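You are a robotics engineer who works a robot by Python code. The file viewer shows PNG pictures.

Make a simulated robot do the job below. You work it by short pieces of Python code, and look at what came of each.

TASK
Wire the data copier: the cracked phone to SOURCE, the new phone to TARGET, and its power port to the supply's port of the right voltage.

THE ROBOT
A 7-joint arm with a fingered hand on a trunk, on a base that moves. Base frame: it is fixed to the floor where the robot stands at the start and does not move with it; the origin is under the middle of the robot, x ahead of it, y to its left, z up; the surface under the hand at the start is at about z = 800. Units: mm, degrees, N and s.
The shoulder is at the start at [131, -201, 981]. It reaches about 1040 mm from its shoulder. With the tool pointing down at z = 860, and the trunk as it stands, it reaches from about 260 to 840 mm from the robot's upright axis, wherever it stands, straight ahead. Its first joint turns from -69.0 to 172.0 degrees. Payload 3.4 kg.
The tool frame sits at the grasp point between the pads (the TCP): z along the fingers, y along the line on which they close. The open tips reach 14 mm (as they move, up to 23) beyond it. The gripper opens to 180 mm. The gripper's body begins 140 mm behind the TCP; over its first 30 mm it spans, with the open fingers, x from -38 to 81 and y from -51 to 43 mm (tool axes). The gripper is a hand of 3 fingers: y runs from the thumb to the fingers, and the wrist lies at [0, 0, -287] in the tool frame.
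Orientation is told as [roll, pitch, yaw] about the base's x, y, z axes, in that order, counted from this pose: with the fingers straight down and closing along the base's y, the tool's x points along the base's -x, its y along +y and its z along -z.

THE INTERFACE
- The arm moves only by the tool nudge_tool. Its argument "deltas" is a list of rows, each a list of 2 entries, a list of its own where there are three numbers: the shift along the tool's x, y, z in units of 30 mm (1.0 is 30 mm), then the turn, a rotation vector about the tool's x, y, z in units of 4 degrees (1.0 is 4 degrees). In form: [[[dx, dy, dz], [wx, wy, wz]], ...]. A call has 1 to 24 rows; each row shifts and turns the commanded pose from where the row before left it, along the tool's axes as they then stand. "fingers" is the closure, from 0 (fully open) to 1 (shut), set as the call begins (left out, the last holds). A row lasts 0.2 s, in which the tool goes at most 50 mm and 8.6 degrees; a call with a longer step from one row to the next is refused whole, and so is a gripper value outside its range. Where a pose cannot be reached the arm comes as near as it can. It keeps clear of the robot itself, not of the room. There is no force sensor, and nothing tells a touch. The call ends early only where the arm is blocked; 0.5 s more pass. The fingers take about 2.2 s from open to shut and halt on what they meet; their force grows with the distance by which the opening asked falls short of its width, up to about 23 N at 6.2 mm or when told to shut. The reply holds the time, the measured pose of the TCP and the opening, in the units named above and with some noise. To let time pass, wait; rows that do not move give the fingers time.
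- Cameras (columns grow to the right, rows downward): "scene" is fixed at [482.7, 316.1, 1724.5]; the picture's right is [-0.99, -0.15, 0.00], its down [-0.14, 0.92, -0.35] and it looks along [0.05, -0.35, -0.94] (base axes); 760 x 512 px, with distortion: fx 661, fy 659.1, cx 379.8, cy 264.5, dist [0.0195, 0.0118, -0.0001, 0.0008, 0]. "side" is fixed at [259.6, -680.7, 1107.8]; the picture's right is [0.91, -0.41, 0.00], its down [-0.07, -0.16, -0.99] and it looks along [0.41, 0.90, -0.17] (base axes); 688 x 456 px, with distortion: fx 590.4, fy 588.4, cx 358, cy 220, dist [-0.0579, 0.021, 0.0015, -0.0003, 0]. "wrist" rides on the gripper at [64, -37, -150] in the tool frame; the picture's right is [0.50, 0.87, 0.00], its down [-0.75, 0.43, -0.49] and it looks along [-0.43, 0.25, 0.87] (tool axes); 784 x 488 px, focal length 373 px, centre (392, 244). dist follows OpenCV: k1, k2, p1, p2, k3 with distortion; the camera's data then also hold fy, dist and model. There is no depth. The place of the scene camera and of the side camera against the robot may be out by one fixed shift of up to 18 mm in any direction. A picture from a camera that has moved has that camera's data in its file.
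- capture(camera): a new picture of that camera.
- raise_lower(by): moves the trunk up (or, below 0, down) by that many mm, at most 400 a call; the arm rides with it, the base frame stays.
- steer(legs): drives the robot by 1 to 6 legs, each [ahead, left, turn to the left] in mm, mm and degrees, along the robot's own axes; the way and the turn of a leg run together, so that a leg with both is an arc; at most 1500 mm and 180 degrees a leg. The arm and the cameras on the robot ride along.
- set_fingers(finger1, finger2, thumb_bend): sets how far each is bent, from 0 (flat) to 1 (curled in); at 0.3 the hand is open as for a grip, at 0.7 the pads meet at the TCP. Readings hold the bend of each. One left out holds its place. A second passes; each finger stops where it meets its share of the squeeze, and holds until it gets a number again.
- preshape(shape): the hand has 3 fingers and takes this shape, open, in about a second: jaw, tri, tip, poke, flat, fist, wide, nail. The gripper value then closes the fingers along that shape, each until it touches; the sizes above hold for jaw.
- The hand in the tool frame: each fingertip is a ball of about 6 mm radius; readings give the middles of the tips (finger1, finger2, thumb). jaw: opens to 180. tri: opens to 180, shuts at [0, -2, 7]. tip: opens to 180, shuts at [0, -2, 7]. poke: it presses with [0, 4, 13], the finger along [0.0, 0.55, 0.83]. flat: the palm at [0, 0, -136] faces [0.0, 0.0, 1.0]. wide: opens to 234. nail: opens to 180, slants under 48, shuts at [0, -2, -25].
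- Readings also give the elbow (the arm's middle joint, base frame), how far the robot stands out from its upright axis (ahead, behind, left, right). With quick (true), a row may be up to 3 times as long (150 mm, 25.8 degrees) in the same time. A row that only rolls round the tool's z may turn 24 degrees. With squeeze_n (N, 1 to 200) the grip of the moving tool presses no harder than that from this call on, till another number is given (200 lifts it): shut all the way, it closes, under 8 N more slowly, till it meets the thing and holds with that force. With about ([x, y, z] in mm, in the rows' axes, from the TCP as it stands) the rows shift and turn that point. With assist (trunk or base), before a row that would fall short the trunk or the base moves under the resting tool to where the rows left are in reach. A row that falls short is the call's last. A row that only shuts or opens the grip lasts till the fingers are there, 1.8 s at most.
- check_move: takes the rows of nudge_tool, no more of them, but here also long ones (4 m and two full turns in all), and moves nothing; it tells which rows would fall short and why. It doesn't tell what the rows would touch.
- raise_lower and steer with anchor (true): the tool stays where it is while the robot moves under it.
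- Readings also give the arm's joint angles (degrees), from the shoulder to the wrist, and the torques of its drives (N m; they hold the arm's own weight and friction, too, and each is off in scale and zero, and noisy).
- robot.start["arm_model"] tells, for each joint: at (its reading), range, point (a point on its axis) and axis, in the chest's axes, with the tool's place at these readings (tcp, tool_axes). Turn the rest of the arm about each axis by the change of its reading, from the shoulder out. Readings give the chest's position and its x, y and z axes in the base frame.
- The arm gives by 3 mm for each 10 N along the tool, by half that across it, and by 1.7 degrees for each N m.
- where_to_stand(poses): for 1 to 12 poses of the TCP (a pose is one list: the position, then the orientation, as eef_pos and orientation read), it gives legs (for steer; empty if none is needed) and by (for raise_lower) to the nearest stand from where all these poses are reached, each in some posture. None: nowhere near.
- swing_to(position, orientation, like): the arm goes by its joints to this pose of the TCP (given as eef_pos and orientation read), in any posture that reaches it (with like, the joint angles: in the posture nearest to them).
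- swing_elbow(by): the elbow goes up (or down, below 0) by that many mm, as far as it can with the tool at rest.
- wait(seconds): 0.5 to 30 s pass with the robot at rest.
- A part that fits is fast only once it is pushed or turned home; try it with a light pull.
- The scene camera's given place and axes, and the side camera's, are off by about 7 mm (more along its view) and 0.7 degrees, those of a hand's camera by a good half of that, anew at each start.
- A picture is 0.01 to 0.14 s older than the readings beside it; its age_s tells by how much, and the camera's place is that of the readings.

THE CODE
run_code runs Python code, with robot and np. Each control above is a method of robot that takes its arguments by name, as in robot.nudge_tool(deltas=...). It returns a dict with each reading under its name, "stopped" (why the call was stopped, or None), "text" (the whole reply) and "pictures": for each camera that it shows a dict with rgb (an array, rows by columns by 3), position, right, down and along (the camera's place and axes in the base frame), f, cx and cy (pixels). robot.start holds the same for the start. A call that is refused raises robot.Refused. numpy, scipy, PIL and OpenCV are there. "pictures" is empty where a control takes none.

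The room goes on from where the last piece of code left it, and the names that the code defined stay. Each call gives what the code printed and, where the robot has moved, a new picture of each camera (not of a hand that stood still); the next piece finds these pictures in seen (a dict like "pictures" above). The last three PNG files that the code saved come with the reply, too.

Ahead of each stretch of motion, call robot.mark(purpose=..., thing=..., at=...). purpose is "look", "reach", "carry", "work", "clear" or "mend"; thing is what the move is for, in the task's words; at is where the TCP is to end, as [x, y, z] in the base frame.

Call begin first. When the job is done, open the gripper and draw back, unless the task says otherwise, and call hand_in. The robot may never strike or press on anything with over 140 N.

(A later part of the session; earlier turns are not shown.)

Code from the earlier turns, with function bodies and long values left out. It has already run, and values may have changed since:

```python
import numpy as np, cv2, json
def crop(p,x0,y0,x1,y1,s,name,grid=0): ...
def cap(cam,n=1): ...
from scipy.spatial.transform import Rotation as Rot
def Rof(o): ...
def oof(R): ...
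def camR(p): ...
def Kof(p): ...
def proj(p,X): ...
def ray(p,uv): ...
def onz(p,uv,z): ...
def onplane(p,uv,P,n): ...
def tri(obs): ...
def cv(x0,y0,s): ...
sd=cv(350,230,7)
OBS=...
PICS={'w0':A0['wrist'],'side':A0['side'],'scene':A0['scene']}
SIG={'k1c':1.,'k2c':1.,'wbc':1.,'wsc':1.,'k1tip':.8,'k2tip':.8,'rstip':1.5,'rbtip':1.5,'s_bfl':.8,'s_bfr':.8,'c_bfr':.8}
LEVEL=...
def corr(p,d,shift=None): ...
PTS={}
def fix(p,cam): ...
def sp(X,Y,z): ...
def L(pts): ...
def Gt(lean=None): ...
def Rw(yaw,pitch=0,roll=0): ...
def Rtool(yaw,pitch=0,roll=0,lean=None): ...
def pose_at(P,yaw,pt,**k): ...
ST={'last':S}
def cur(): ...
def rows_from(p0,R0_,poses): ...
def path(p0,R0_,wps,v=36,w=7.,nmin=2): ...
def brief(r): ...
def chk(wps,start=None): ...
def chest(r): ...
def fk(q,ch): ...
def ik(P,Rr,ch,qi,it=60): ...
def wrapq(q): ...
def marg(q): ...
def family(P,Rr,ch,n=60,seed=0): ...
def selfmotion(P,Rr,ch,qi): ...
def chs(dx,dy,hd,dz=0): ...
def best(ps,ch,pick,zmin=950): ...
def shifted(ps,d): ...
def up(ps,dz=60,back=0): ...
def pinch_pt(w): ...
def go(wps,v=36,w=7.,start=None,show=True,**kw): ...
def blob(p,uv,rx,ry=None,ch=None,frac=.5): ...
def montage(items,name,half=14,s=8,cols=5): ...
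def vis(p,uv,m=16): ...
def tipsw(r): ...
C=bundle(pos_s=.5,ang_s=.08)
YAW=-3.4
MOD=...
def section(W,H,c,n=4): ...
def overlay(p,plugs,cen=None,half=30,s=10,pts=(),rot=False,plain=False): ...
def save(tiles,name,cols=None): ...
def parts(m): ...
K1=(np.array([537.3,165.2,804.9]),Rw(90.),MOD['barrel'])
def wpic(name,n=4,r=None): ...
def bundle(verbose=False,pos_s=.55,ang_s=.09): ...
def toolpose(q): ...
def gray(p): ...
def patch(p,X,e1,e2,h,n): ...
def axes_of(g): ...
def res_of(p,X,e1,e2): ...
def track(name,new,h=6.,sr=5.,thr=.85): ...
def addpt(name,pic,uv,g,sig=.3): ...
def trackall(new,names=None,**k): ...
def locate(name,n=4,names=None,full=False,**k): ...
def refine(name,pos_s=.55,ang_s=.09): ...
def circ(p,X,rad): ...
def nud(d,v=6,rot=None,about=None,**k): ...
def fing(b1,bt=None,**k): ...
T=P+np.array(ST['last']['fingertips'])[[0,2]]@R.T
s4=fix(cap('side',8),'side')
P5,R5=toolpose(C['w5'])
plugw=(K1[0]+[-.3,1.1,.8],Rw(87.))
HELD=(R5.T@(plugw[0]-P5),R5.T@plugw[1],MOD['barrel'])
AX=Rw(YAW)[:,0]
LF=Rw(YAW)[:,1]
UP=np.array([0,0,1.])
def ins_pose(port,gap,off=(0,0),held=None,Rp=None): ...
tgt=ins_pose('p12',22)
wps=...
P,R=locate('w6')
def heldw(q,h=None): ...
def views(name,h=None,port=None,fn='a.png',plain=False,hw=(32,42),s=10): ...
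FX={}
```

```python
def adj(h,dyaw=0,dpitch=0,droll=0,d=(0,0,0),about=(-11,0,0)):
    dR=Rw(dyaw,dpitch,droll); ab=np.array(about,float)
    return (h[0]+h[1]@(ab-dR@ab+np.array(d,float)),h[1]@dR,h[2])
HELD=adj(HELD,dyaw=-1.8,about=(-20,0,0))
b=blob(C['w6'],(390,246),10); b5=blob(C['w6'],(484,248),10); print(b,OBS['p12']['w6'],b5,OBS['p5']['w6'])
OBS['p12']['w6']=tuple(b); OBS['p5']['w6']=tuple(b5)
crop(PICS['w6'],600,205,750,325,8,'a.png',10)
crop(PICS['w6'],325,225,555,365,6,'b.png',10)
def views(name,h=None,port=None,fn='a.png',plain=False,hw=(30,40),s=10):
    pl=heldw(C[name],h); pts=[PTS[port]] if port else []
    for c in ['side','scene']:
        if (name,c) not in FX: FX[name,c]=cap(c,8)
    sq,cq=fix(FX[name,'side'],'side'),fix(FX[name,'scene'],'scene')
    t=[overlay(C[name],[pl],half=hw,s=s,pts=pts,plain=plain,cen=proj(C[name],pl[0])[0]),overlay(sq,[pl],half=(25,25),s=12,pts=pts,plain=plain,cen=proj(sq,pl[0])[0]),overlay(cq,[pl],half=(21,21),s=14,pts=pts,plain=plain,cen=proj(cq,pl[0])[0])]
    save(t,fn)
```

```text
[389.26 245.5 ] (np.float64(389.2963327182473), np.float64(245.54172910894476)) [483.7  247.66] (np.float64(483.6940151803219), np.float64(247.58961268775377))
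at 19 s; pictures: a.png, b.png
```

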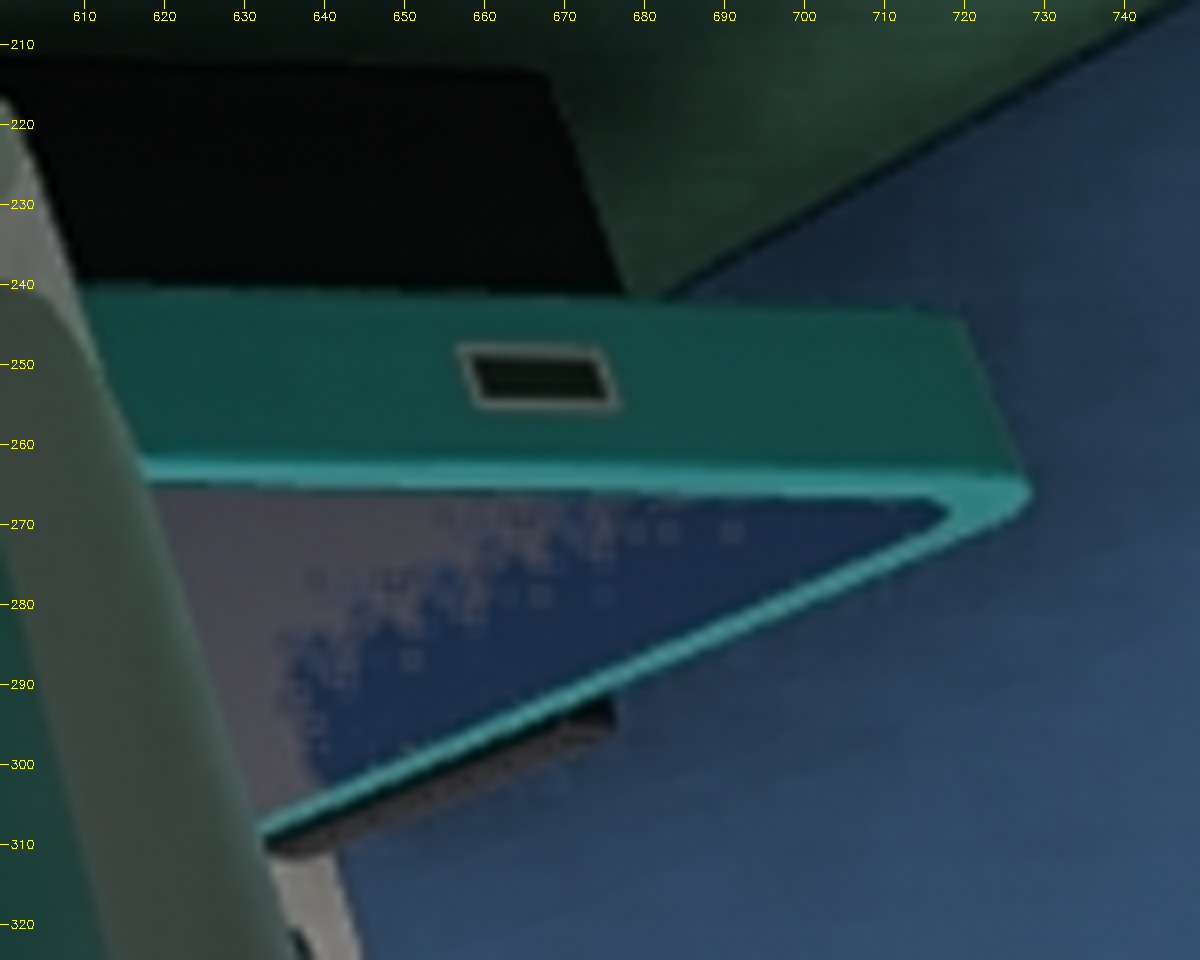

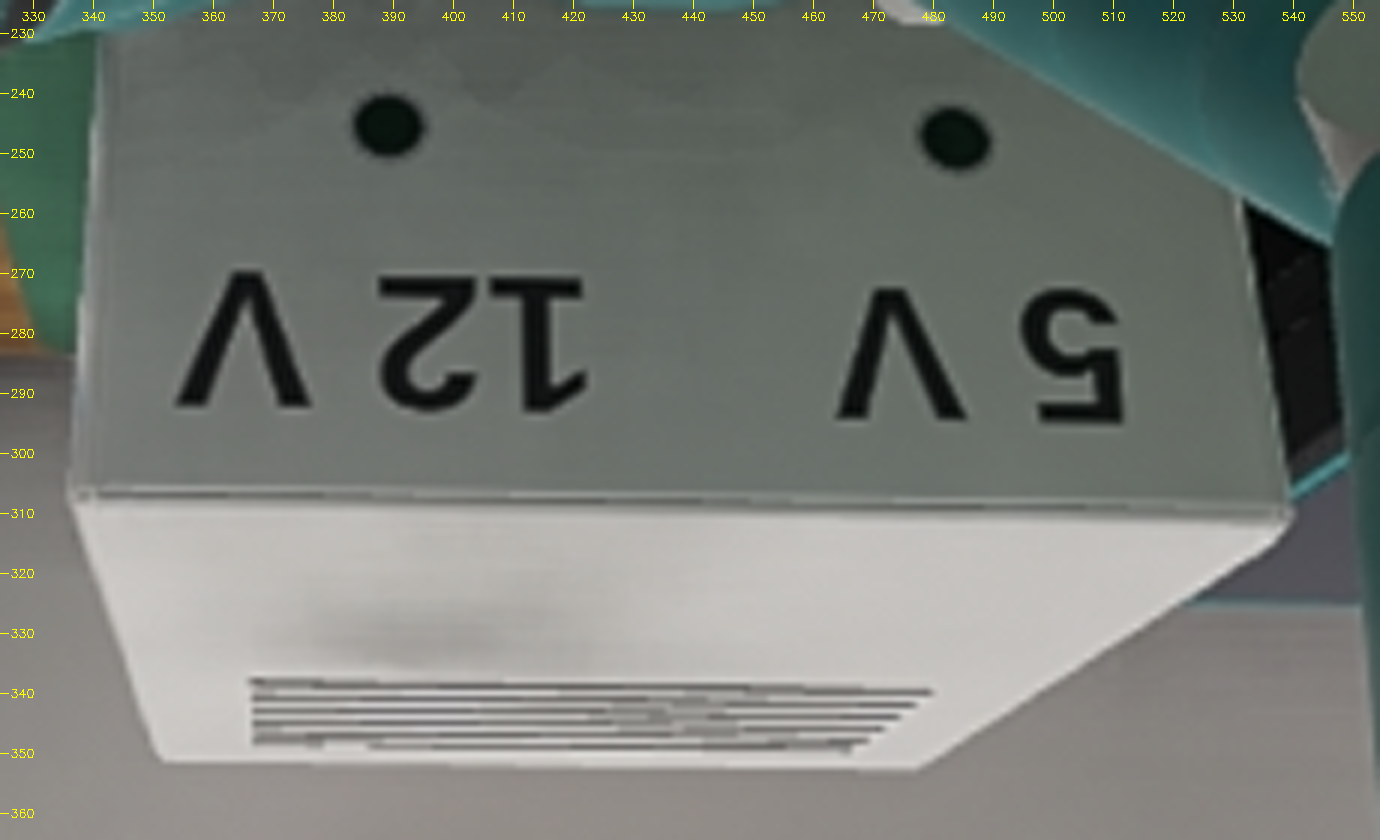

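```python
a6=cv(600,205,8); b6=cv(325,225,6)
OBS['pteal']={'w6':a6(540,377),'side':tuple(blob(PICS['side'],sd(711,544),4))}; SIG['pteal']=.2
OBS['s_tfr']['w6']=b6(70,497); OBS['s_tfl']['w6']=b6(1293,516); OBS['s_tbr']['w6']=b6(160,762); OBS['s_tbl']['w6']=b6(920,771)
for k in ['s_tfr','s_tfl','s_tbr','s_tbl','c_tfr','c_tfl','c_tbr','c_tbl']: SIG[k]=.7
LEVEL.append(['p12','pin','pteal','pyel'])
bundle(True)
def tipinfo(name,port,h=None):
    P,R,m=heldw(C[name],h); d=P+R[:,0]*m['sl']-PTS[port]
    print('tip: gap %.2f left %.2f up %.2f'%(-d@AX,d@LF,d[2]),'ypr',Rot.from_matrix(Rw(YAW).T@R).as_euler('ZYX',degrees=True))
def bias(name):
    P,R=toolpose(C[name]); c=PICS[name]['cmd']; return c[0]-P,c[1]@R.T
def unbias(ps,name): b=bias(name); return ps[0]+b[0],b[1]@ps[1]
tipinfo('w6','p12'); print(bias('w6')[0])
```

```text
cost 42.2 427 wrist [ 0.68  0.19  0.87 -0.04 -0.28  0.07] sd [0.28 0.47 0.5  0.08 0.08 0.07]
s_tbr [ 807.39 -223.98  877.4 ] {'w0': [0.0, 0.2], 'side': [0.1, -0.2], 'scene': [-0.1, 0.1], 'w6': [-0.1, -1.2]}
s_tbl [ 813.85 -117.36  877.46] {'w0': [-0.0, 0.0], 'side': [0.7, 0.6], 'scene': [0.1, 0.1], 'w6': [0.4, -1.3]}
p12 [ 680.52 -190.12  840.68] {'w0': [-0.1, 0.1], 'side': [0.0, -0.0], 'w1': [-0.1, -0.0], 'w6': [0.0, -0.0]}
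p5 [ 683.49 -136.48  840.86] {'w0': [-0.0, 0.1], 'side': [0.0, -0.0], 'w1': [0.4, 0.0], 'w6': [-0.1, 0.0]}
pin [696.4   74.3  840.66] {'w0': [0.1, 0.2], 'side': [0.1, 0.1], 'w1': [0.1, 0.1], 'w2': [0.0, -0.1]}
psrc [700.16 136.04 840.61] {'w0': [-0.0, 0.1], 'side': [0.0, 0.0], 'w1': [0.0, -0.0], 'w2': [-0.0, -0.0]}
ptgt [703.91 198.   840.58] {'w0': [-0.0, 0.1], 'side': [-0.0, -0.0], 'w1': [0.1, 0.0], 'w3': [-0.0, 0.0], 'w4': [-0.0, -0.0], 'w5': [-0.0, -0.0]}
pyel [710.06 301.11 840.65] {'w0': [0.0, -0.0], 'side': [-0.1, -0.0], 'w2': [-0.0, -0.0]}
pteal [690.28 -28.38 840.61] {'w6': [-0.0, -0.0], 'side': [-0.0, -0.1]}
table 800.9973472941583
tip: gap 23.13 left -1.02 up -3.48 ypr [-1.79  0.02 -0.2 ]
[2.14 0.52 2.08]
at 19 s; pictures: none, as the robot has not moved
```

```python
ZT=PTS['dot1'][2]
uvK=proj(dict(C['w4'],**{k:v for k,v in zip(['position'],[C['w4']['position']])}),K1[0])[0]
# pixel of the body's front-face centre as it matched in w4 (crop origin 334,156 x8: shell ring centre 482,426)
K1=(onz(C['w4'],(334+482/8-.5,156+426/8-.5),ZT+5.25),Rw(90.),MOD['barrel']); print(K1[0],uvK)
P5,R5=toolpose(C['w5']); print('w4 tips',toolpose(C['w4'])[0]+np.array([[17.1,10,6.8],[-.1,-19.2,6.5]])@toolpose(C['w4'])[1].T)
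HELD=adj((R5.T@(K1[0]+[-.3,1.1,.8]-P5),R5.T@Rw(87.),MOD['barrel']),dyaw=-1.8,about=(-20,0,0)); print(HELD[0])
tipinfo('w6','p12')
views('w6',port='p12')
save([overlay(C[c],[K1],half=h,s=s) for c,h,s in [('w4',30,9),('w3',30,9),('w2',26,10),('w1',20,13),('scene',18,14),('side',13,19)]],'b.png',3)
```

```text
[536.97 165.04 806.25] [393.08 206.53]
w4 tips [[520.37 149.98 808.27]
 [554.26 150.01 808.79]]
[-2.99  0.7  16.75]
tip: gap 22.91 left -1.00 up -2.78 ypr [-1.8   0.04 -0.2 ]
at 19 s; pictures: a.png, b.png
```

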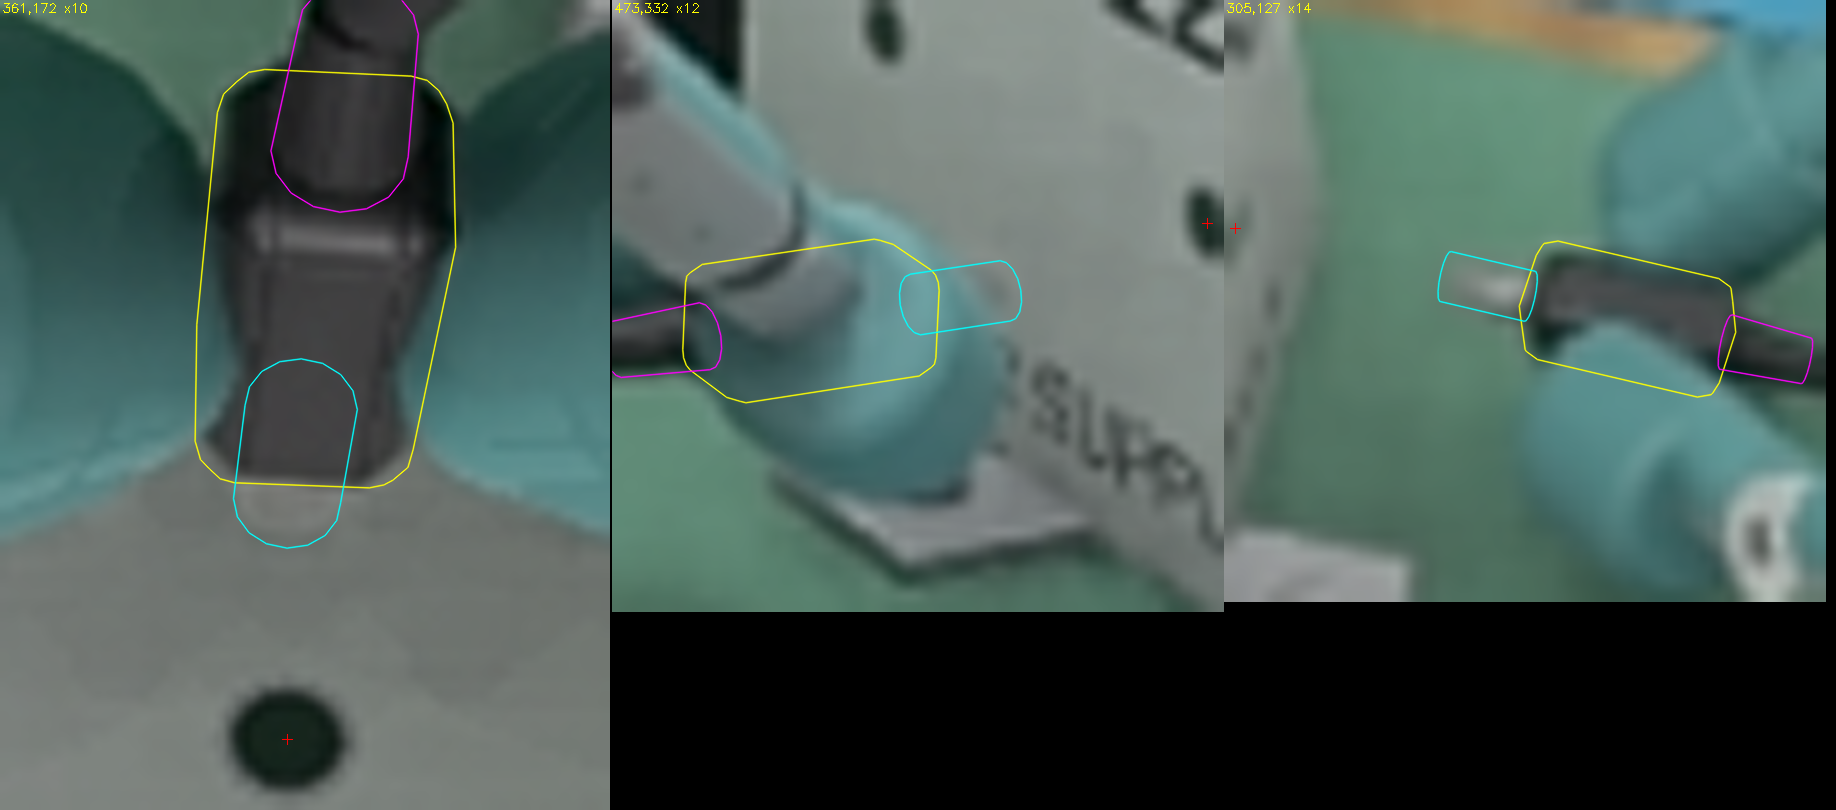

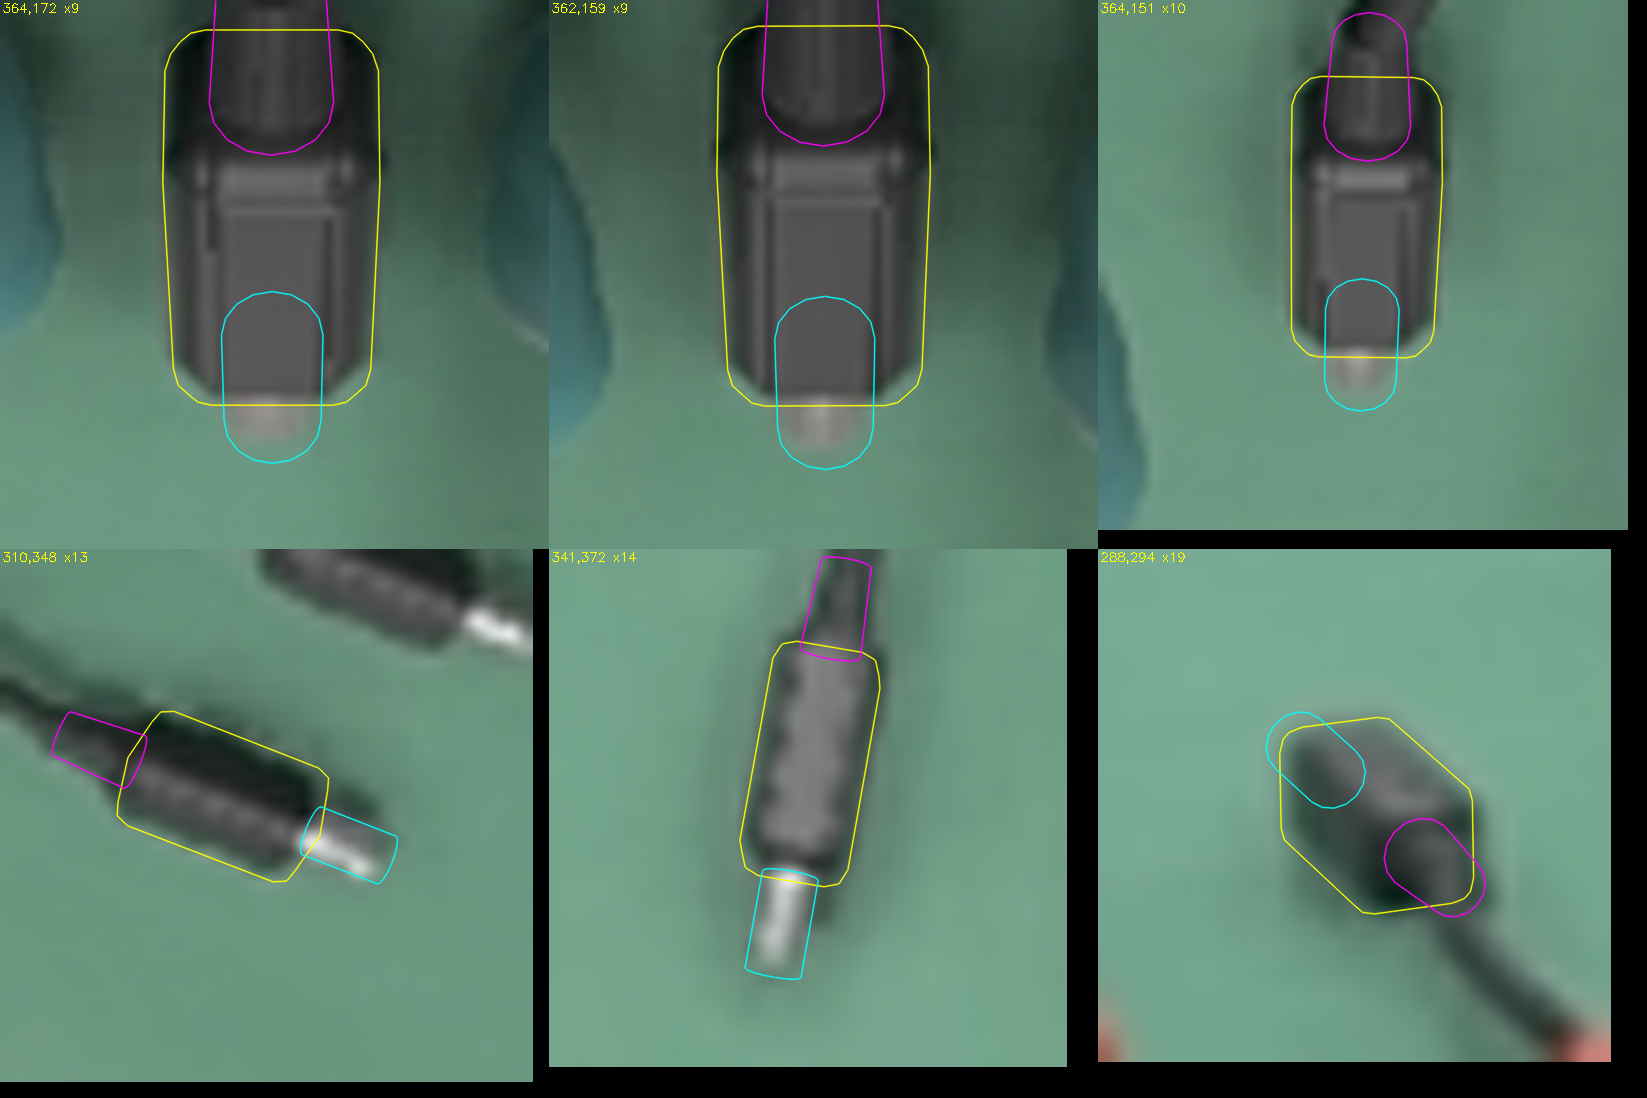

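```python
MOD['barrel']['sl']=9.2
HELD=adj(HELD,d=(-.6,0,-.15))
robot.mark(purpose='work',thing="push the power plug into the supply's 12 V port",at=ins_pose('p12',-9.2)[0].round().tolist())
r=go([unbias(ins_pose('p12',3),'w6')],v=10)
locate('w7'); tipinfo('w7','p12'); views('w7',port='p12'); views('w7',port='p12',plain=True,fn='b.png')
```

```text
rows 5 err [-1.48 -2.05 -1.7 ] [ 0.18  0.27 -0.39]
{'stopped': None, 'clock': 20.6, 'eef_pos': [657.5, -190.4, 853.2], 'orientation': [19.8, -29.5, -34.4], 'bend': [0.68, 0.22, 0.68], 'fingertips': [[9.1, 5.8, 6.9], [-93.9, 54.1, 2.6], [0.1, -11.0, 8.0]], 'joint angles': [132.8, 60.7, -104.6, 63.7, -83.3, 62.1, 121.4], 'joint torques': [20.27, -6.5, 9.39, -2.0, 0.55, -0.46, -0.05], 'elbow': [139.2, -236.2, 1045.6]}
w7 [('sV', 0.99, [-0.6, 1.3]), ('s12', 0.99, [-0.7, 1.4]), ('s5', 0.99, [-0.7, 1.3]), ('s5V', 0.99, [-0.8, 1.3])]
cost 2.4 n 4
w7 tool [ 656.87 -189.37  852.77] minus cmd [-2.11 -1.01 -2.13] [ 0.15  0.33 -0.42]
tip: gap 3.01 left -0.58 up -0.16 ypr [-0.43  0.31  0.33]
at 21 s; pictures: scene, wrist, side, a.png, b.png
```

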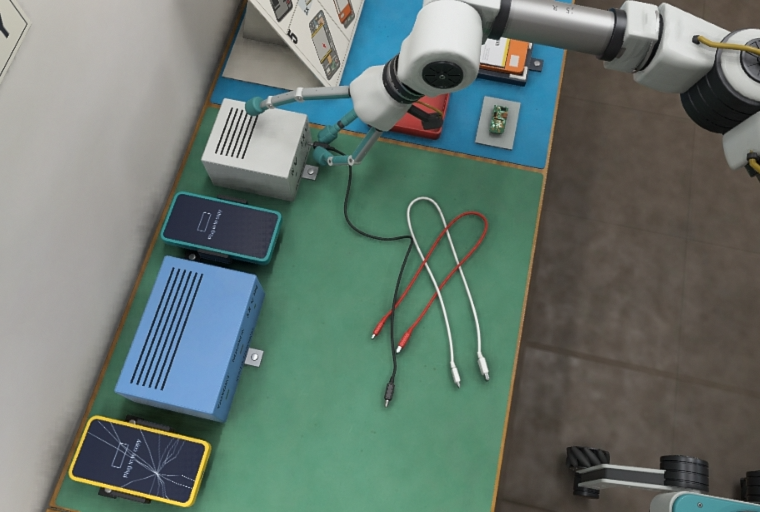

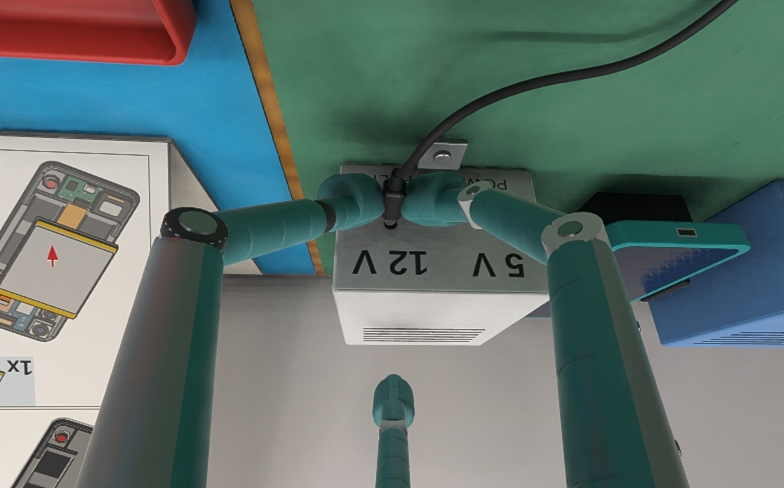

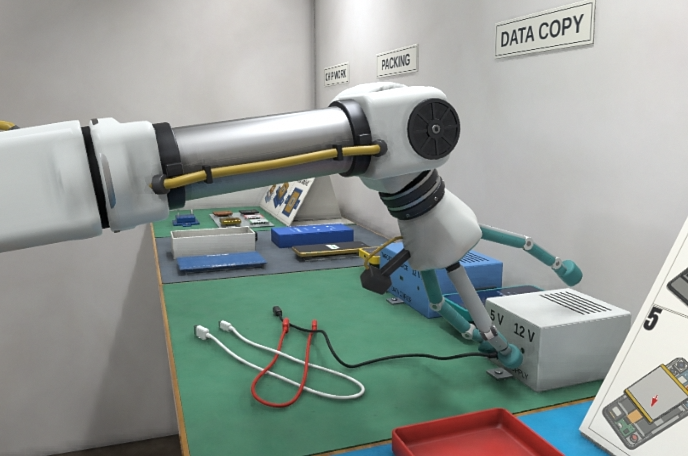

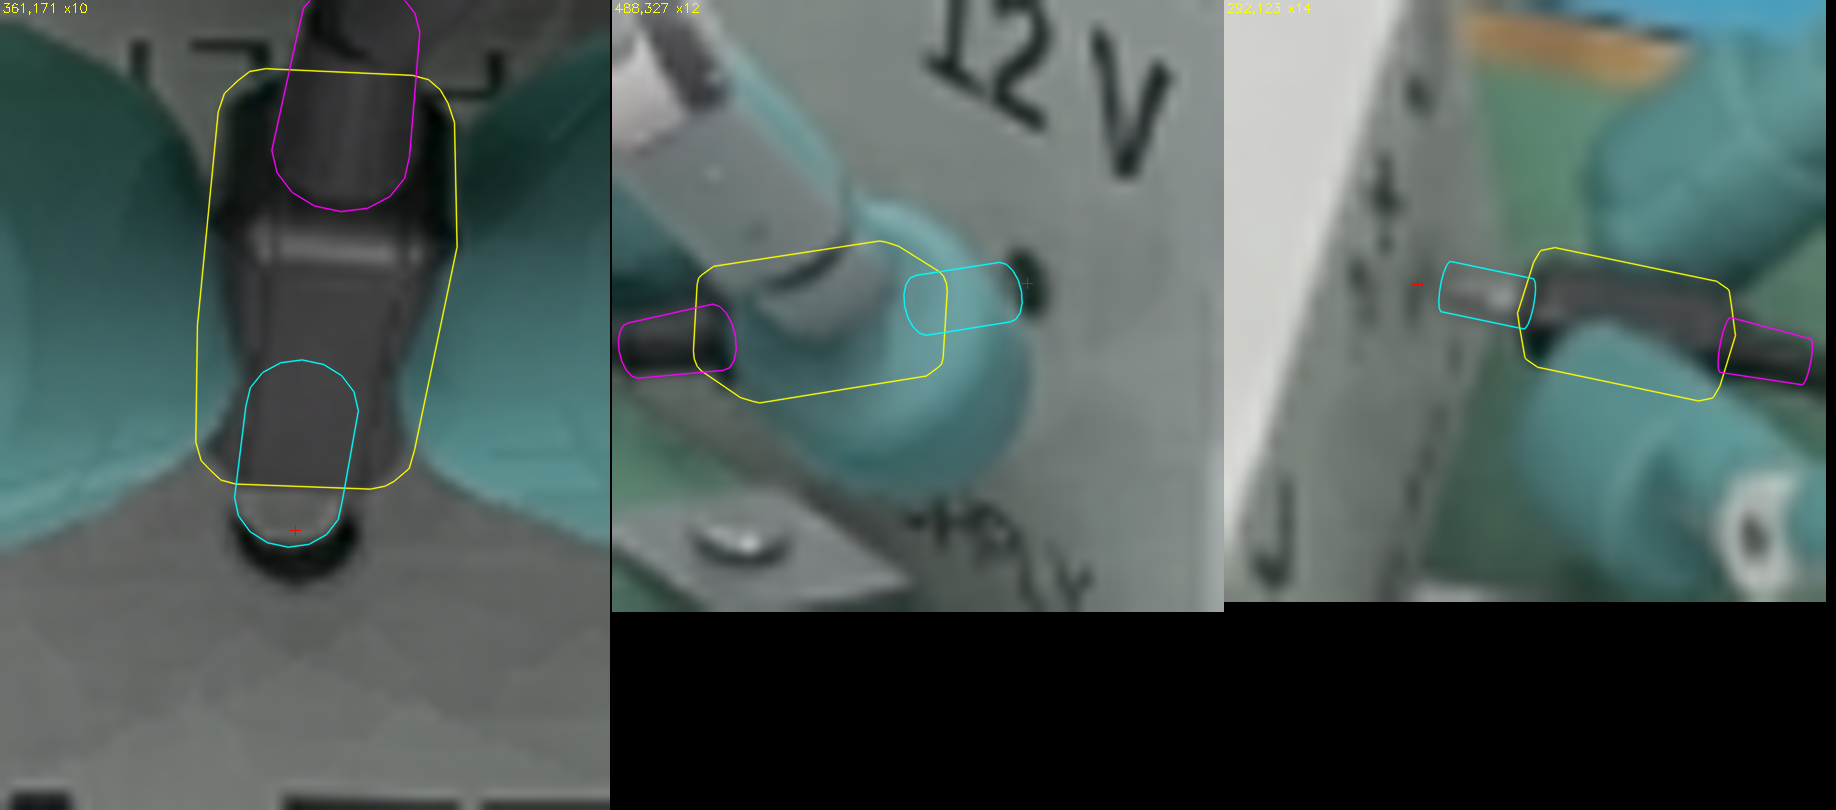

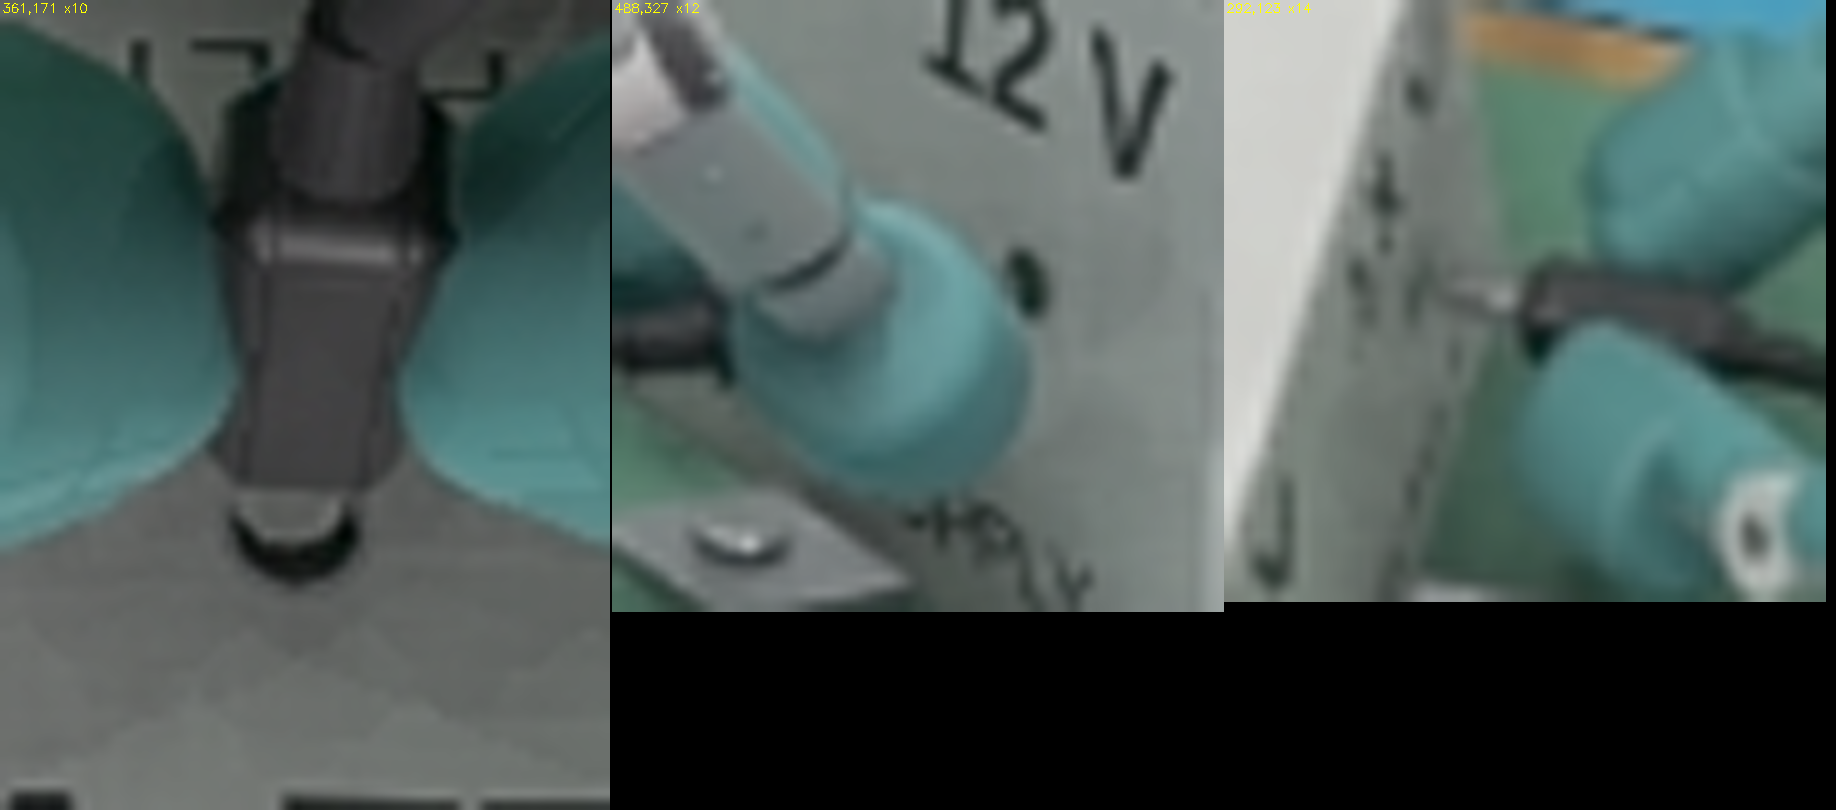

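```python
P,R=ST['cmd']
r=go([(P+LF*.5+UP*.15+AX*1.5,R),(P+LF*.5+UP*.15+AX*6.5,R)],v=3)
locate('w8'); tipinfo('w8','p12'); views('w8',port='p12')
```

```text
rows 5 err [-3.4  -2.56 -0.25] [0.22 0.48 0.06]
{'stopped': None, 'clock': 21.9, 'eef_pos': [662.1, -190.8, 854.8], 'orientation': [19.7, -29.3, -33.9], 'bend': [0.68, 0.22, 0.68], 'fingertips': [[9.1, 5.8, 6.9], [-93.9, 54.1, 2.6], [-0.3, -12.4, 8.0]], 'joint angles': [132.2, 59.5, -104.2, 61.4, -82.3, 62.4, 119.7], 'joint torques': [20.42, -7.38, 9.44, -2.53, 0.57, -1.08, -0.09], 'elbow': [142.9, -228.2, 1049.0]}
w8 [('sV', 0.99, [-0.7, -0.7]), ('s12', 0.99, [-0.7, -0.7]), ('s5V', 1.0, [-0.4, -0.8])]
cost 1.5 n 3
w8 tool [ 662.61 -189.73  855.07] minus cmd [-2.89 -1.49  0.02] [0.26 0.39 0.08]
tip: gap -2.72 left -0.40 up 2.11 ypr [0.07 0.38 0.44]
at 22 s; pictures: scene, wrist, side, a.png
```

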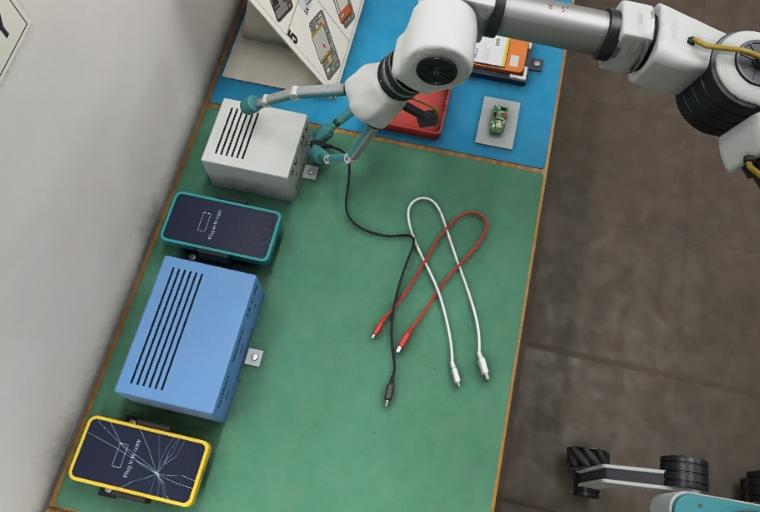

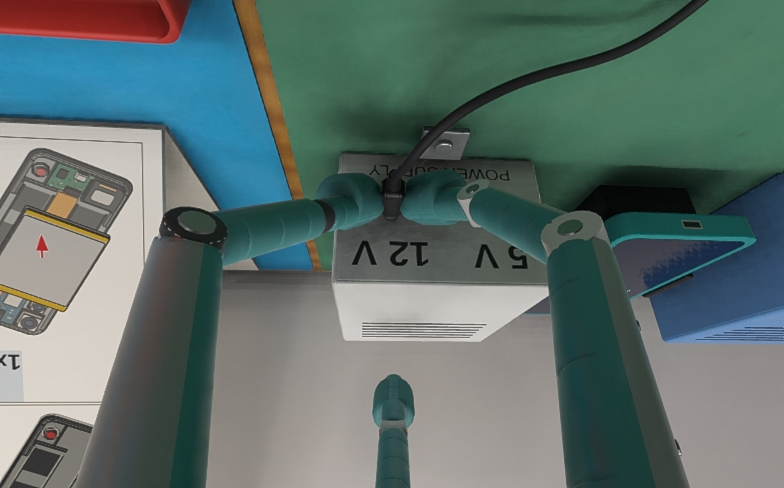

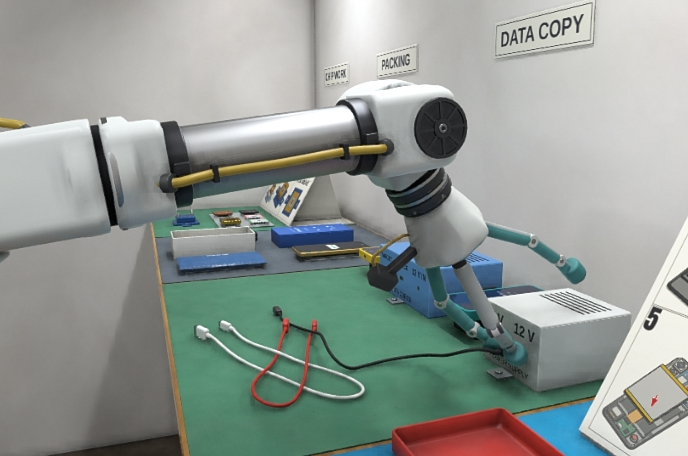

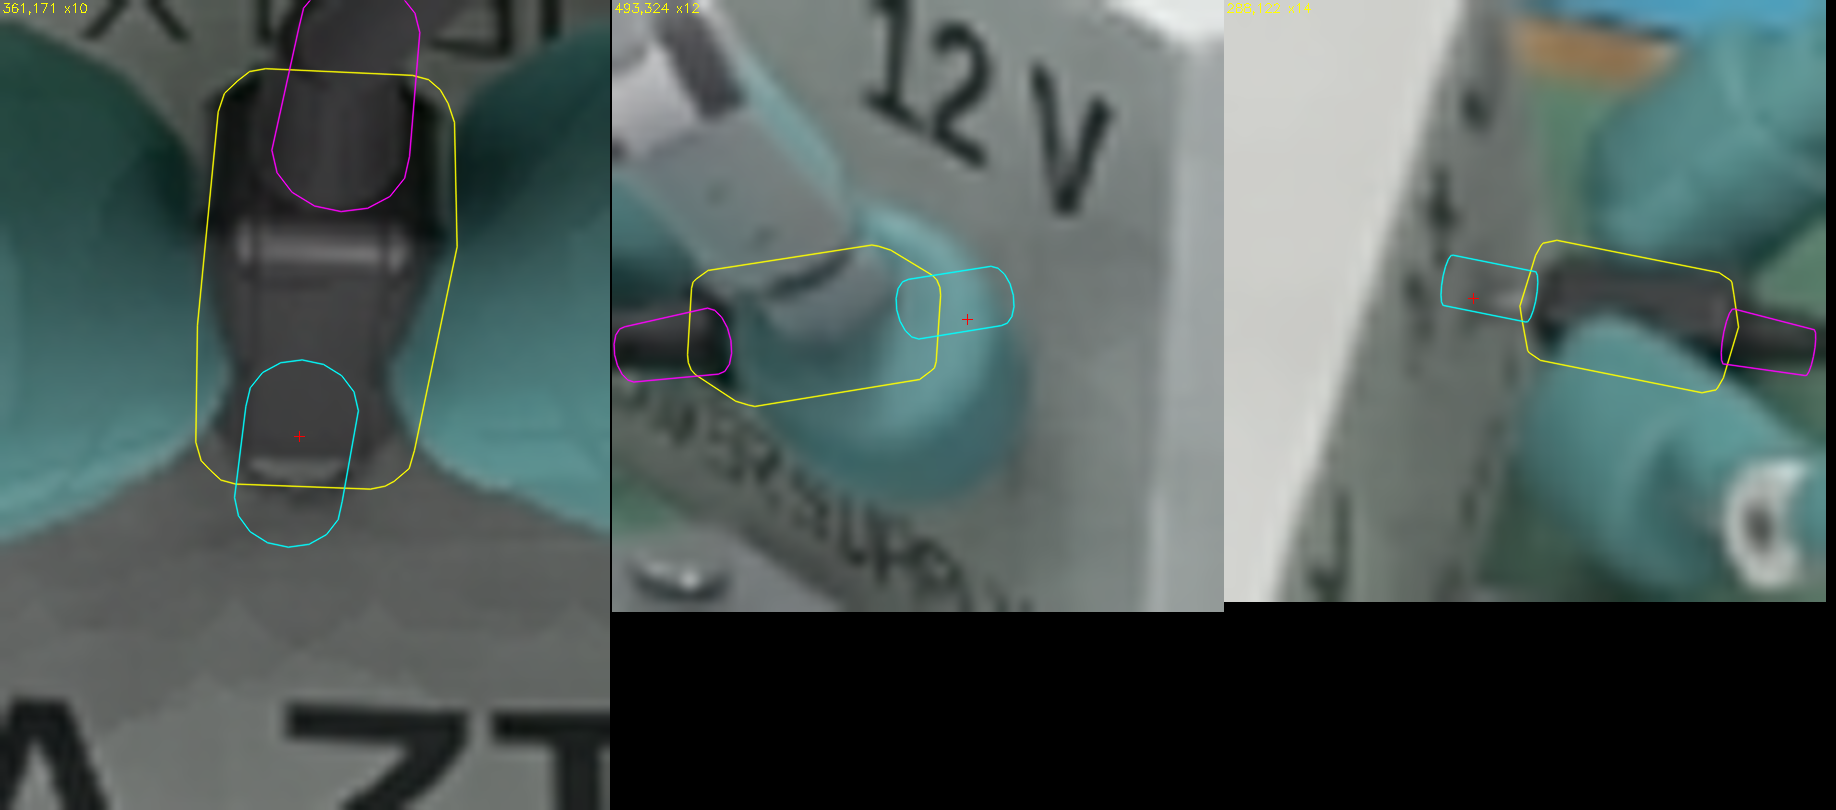

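```python
P,R=ST['cmd']
r=go([(P-UP*1.5+LF*.3,R),(P-UP*1.7+LF*.3+AX*5,R)],v=3)
locate('w9'); tipinfo('w9','p12'); views('w9',port='p12')
```

```text
rows 5 err [-1.01  0.14 -0.35] [0.16 0.4  0.16]
{'stopped': None, 'clock': 23.2, 'eef_pos': [669.5, -188.1, 853.0], 'orientation': [19.7, -29.4, -33.8], 'bend': [0.69, 0.22, 0.68], 'fingertips': [[6.5, 3.5, 8.1], [-93.9, 54.1, 2.6], [0.3, -10.5, 6.5]], 'joint angles': [131.7, 58.8, -104.0, 60.4, -82.1, 62.1, 119.3], 'joint torques': [20.68, -6.33, 9.42, -2.23, 0.61, -0.9, -0.1], 'elbow': [148.7, -230.5, 1044.6]}
w9 [('sV', 0.99, [-0.1, 0.6]), ('s12', 0.99, [-0.3, 0.6]), ('s5V', 0.99, [-0.4, 0.5])]
cost 1.2 n 3
w9 tool [ 668.22 -188.29  852.26] minus cmd [-2.29 -0.06 -1.08] [0.16 0.45 0.09]
tip: gap -8.23 left 1.36 up -0.70 ypr [0.09 0.43 0.34]
at 23 s; pictures: scene, wrist, side, a.png
```

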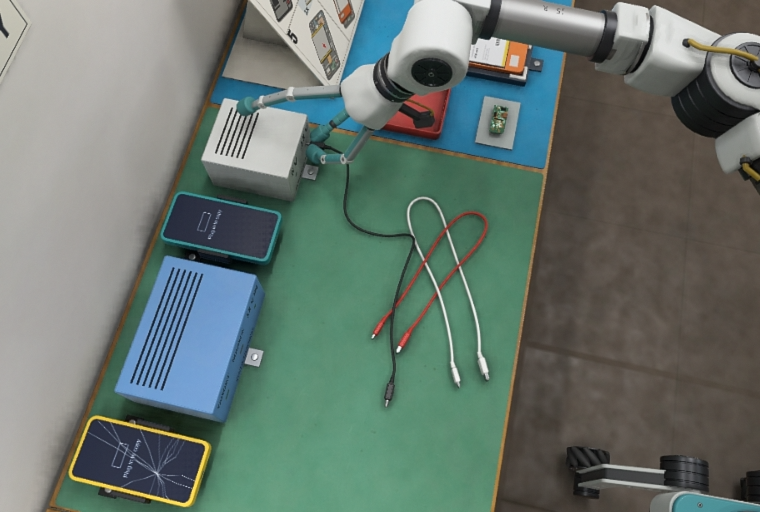

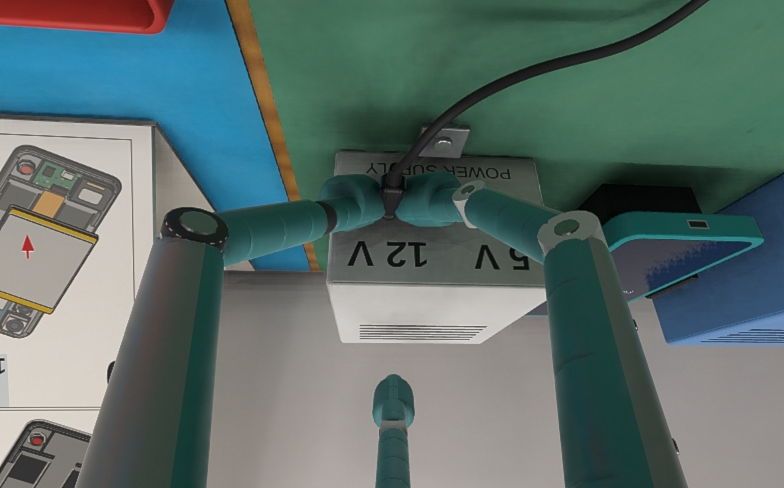

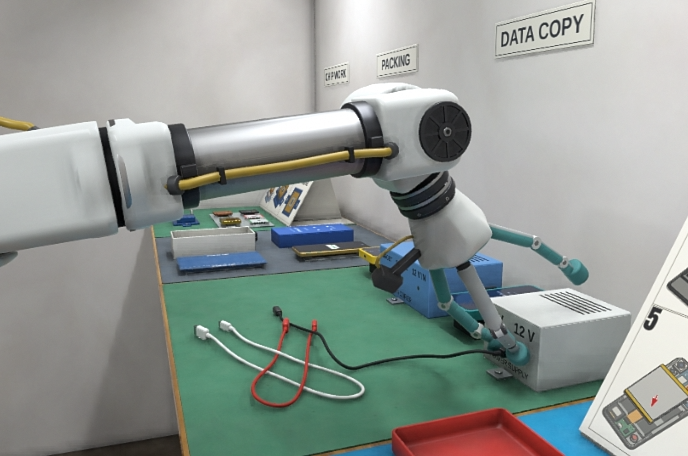

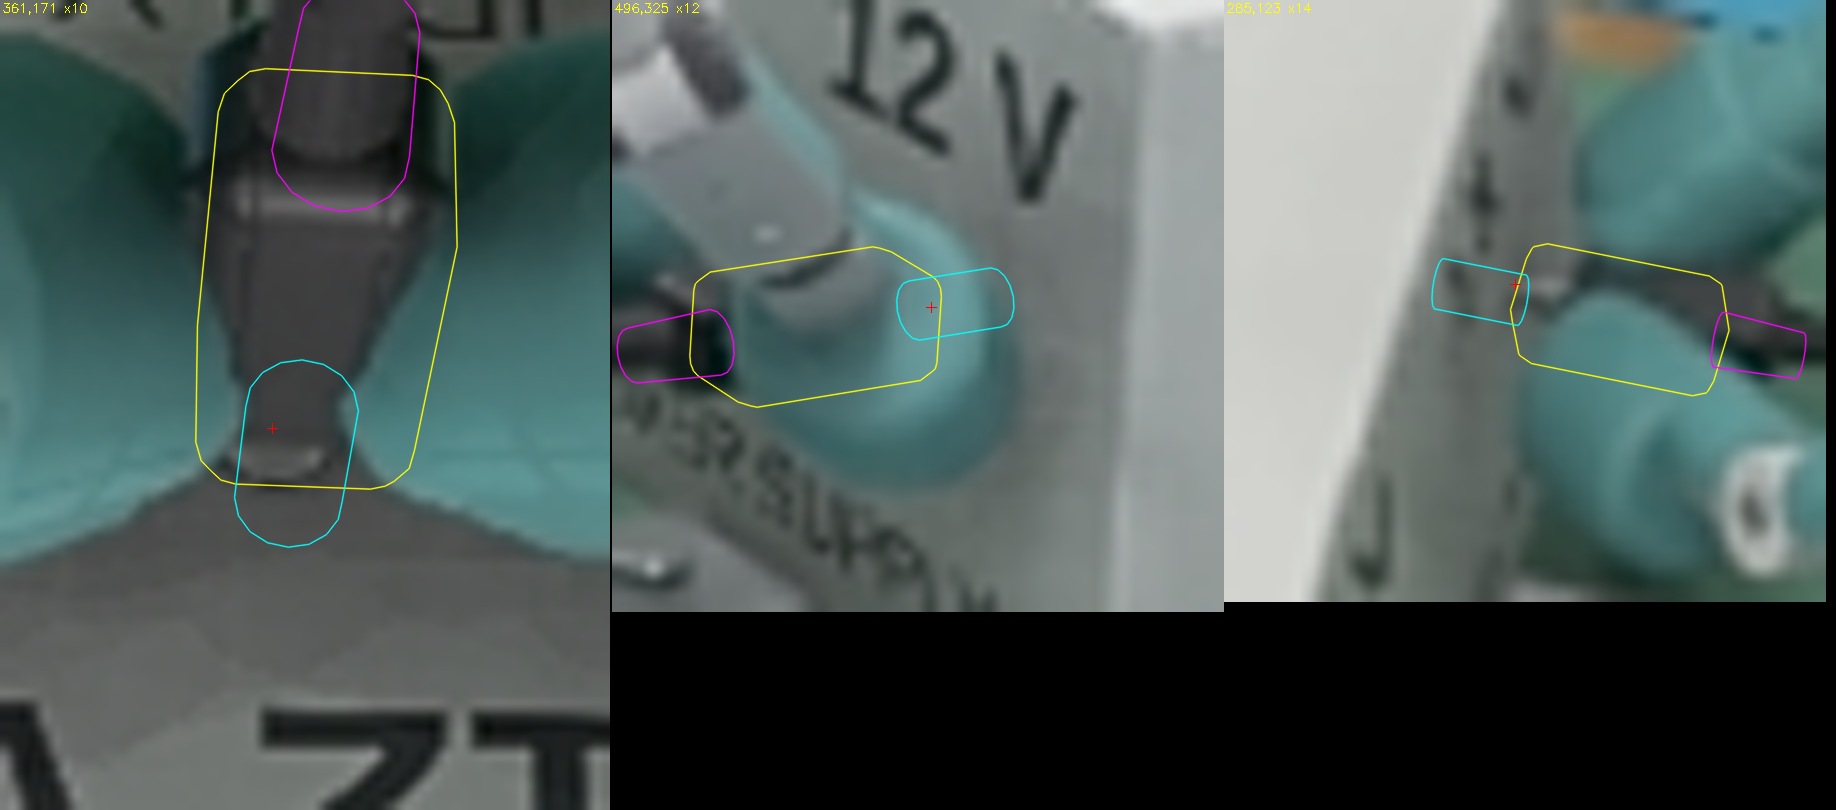

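```python
def force(r,tq0,pt=None):
    q=np.array(r['joint angles']); p,R,pts,axs=fk(q,chest(r)); J=np.cross(axs,p+R@np.array([5,-3,7])-pts)/1000
    d=np.array(r['joint torques'])-tq0; w=1/np.array([.5,.5,.3,.25,.06,.06,.05])
    F=np.linalg.lstsq(J*w[:,None],d*w,rcond=None)[0]; return Rw(YAW).T@F     # force the hand exerts: forward,left,up
tq7=np.array([20.27,-6.5,9.39,-2.0,0.55,-0.46,-0.05]); r9=ST['last']
print('w9',force(r9,tq7),'w8',force(dict(r9,**{'joint torques':[20.42,-7.38,9.44,-2.53,0.57,-1.08,-0.09]}),tq7))
P,R=toolpose(C['w9']); T=P+np.array(r9['fingertips'])[[0,2]]@R.T; print('tips rel port',(T-PTS['p12'])@Rw(YAW))
pl=(PTS['p12']-AX*6.3,Rw(YAW-4),MOD['barrel'])
sq,cq=fix(FX['w9','side'],'side'),fix(FX['w9','scene'],'scene')
save([overlay(C['w9'],[pl],half=(32,40),s=10,pts=T),overlay(sq,[pl],half=(25,25),s=12,pts=T),overlay(cq,[pl],half=(21,21),s=14,pts=T)],'a.png')
save([overlay(C[w],[],cen=(392,200),half=(32,40),s=10) for w in ['w7','w8','w9']],'b.png')
save([overlay(fix(FX[w,'scene'],'scene'),[],cen=(313,146),half=(21,21),s=14) for w in ['w7','w8','w9']],'c.png')
```

```text
w9 [1.58 0.16 0.21] w8 [ 2.71  0.26 -0.27]
tips rel port [[-11.48   7.56   2.78]
 [-12.42  -7.8    3.02]]
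at 23 s; pictures: a.png, b.png, c.png
```

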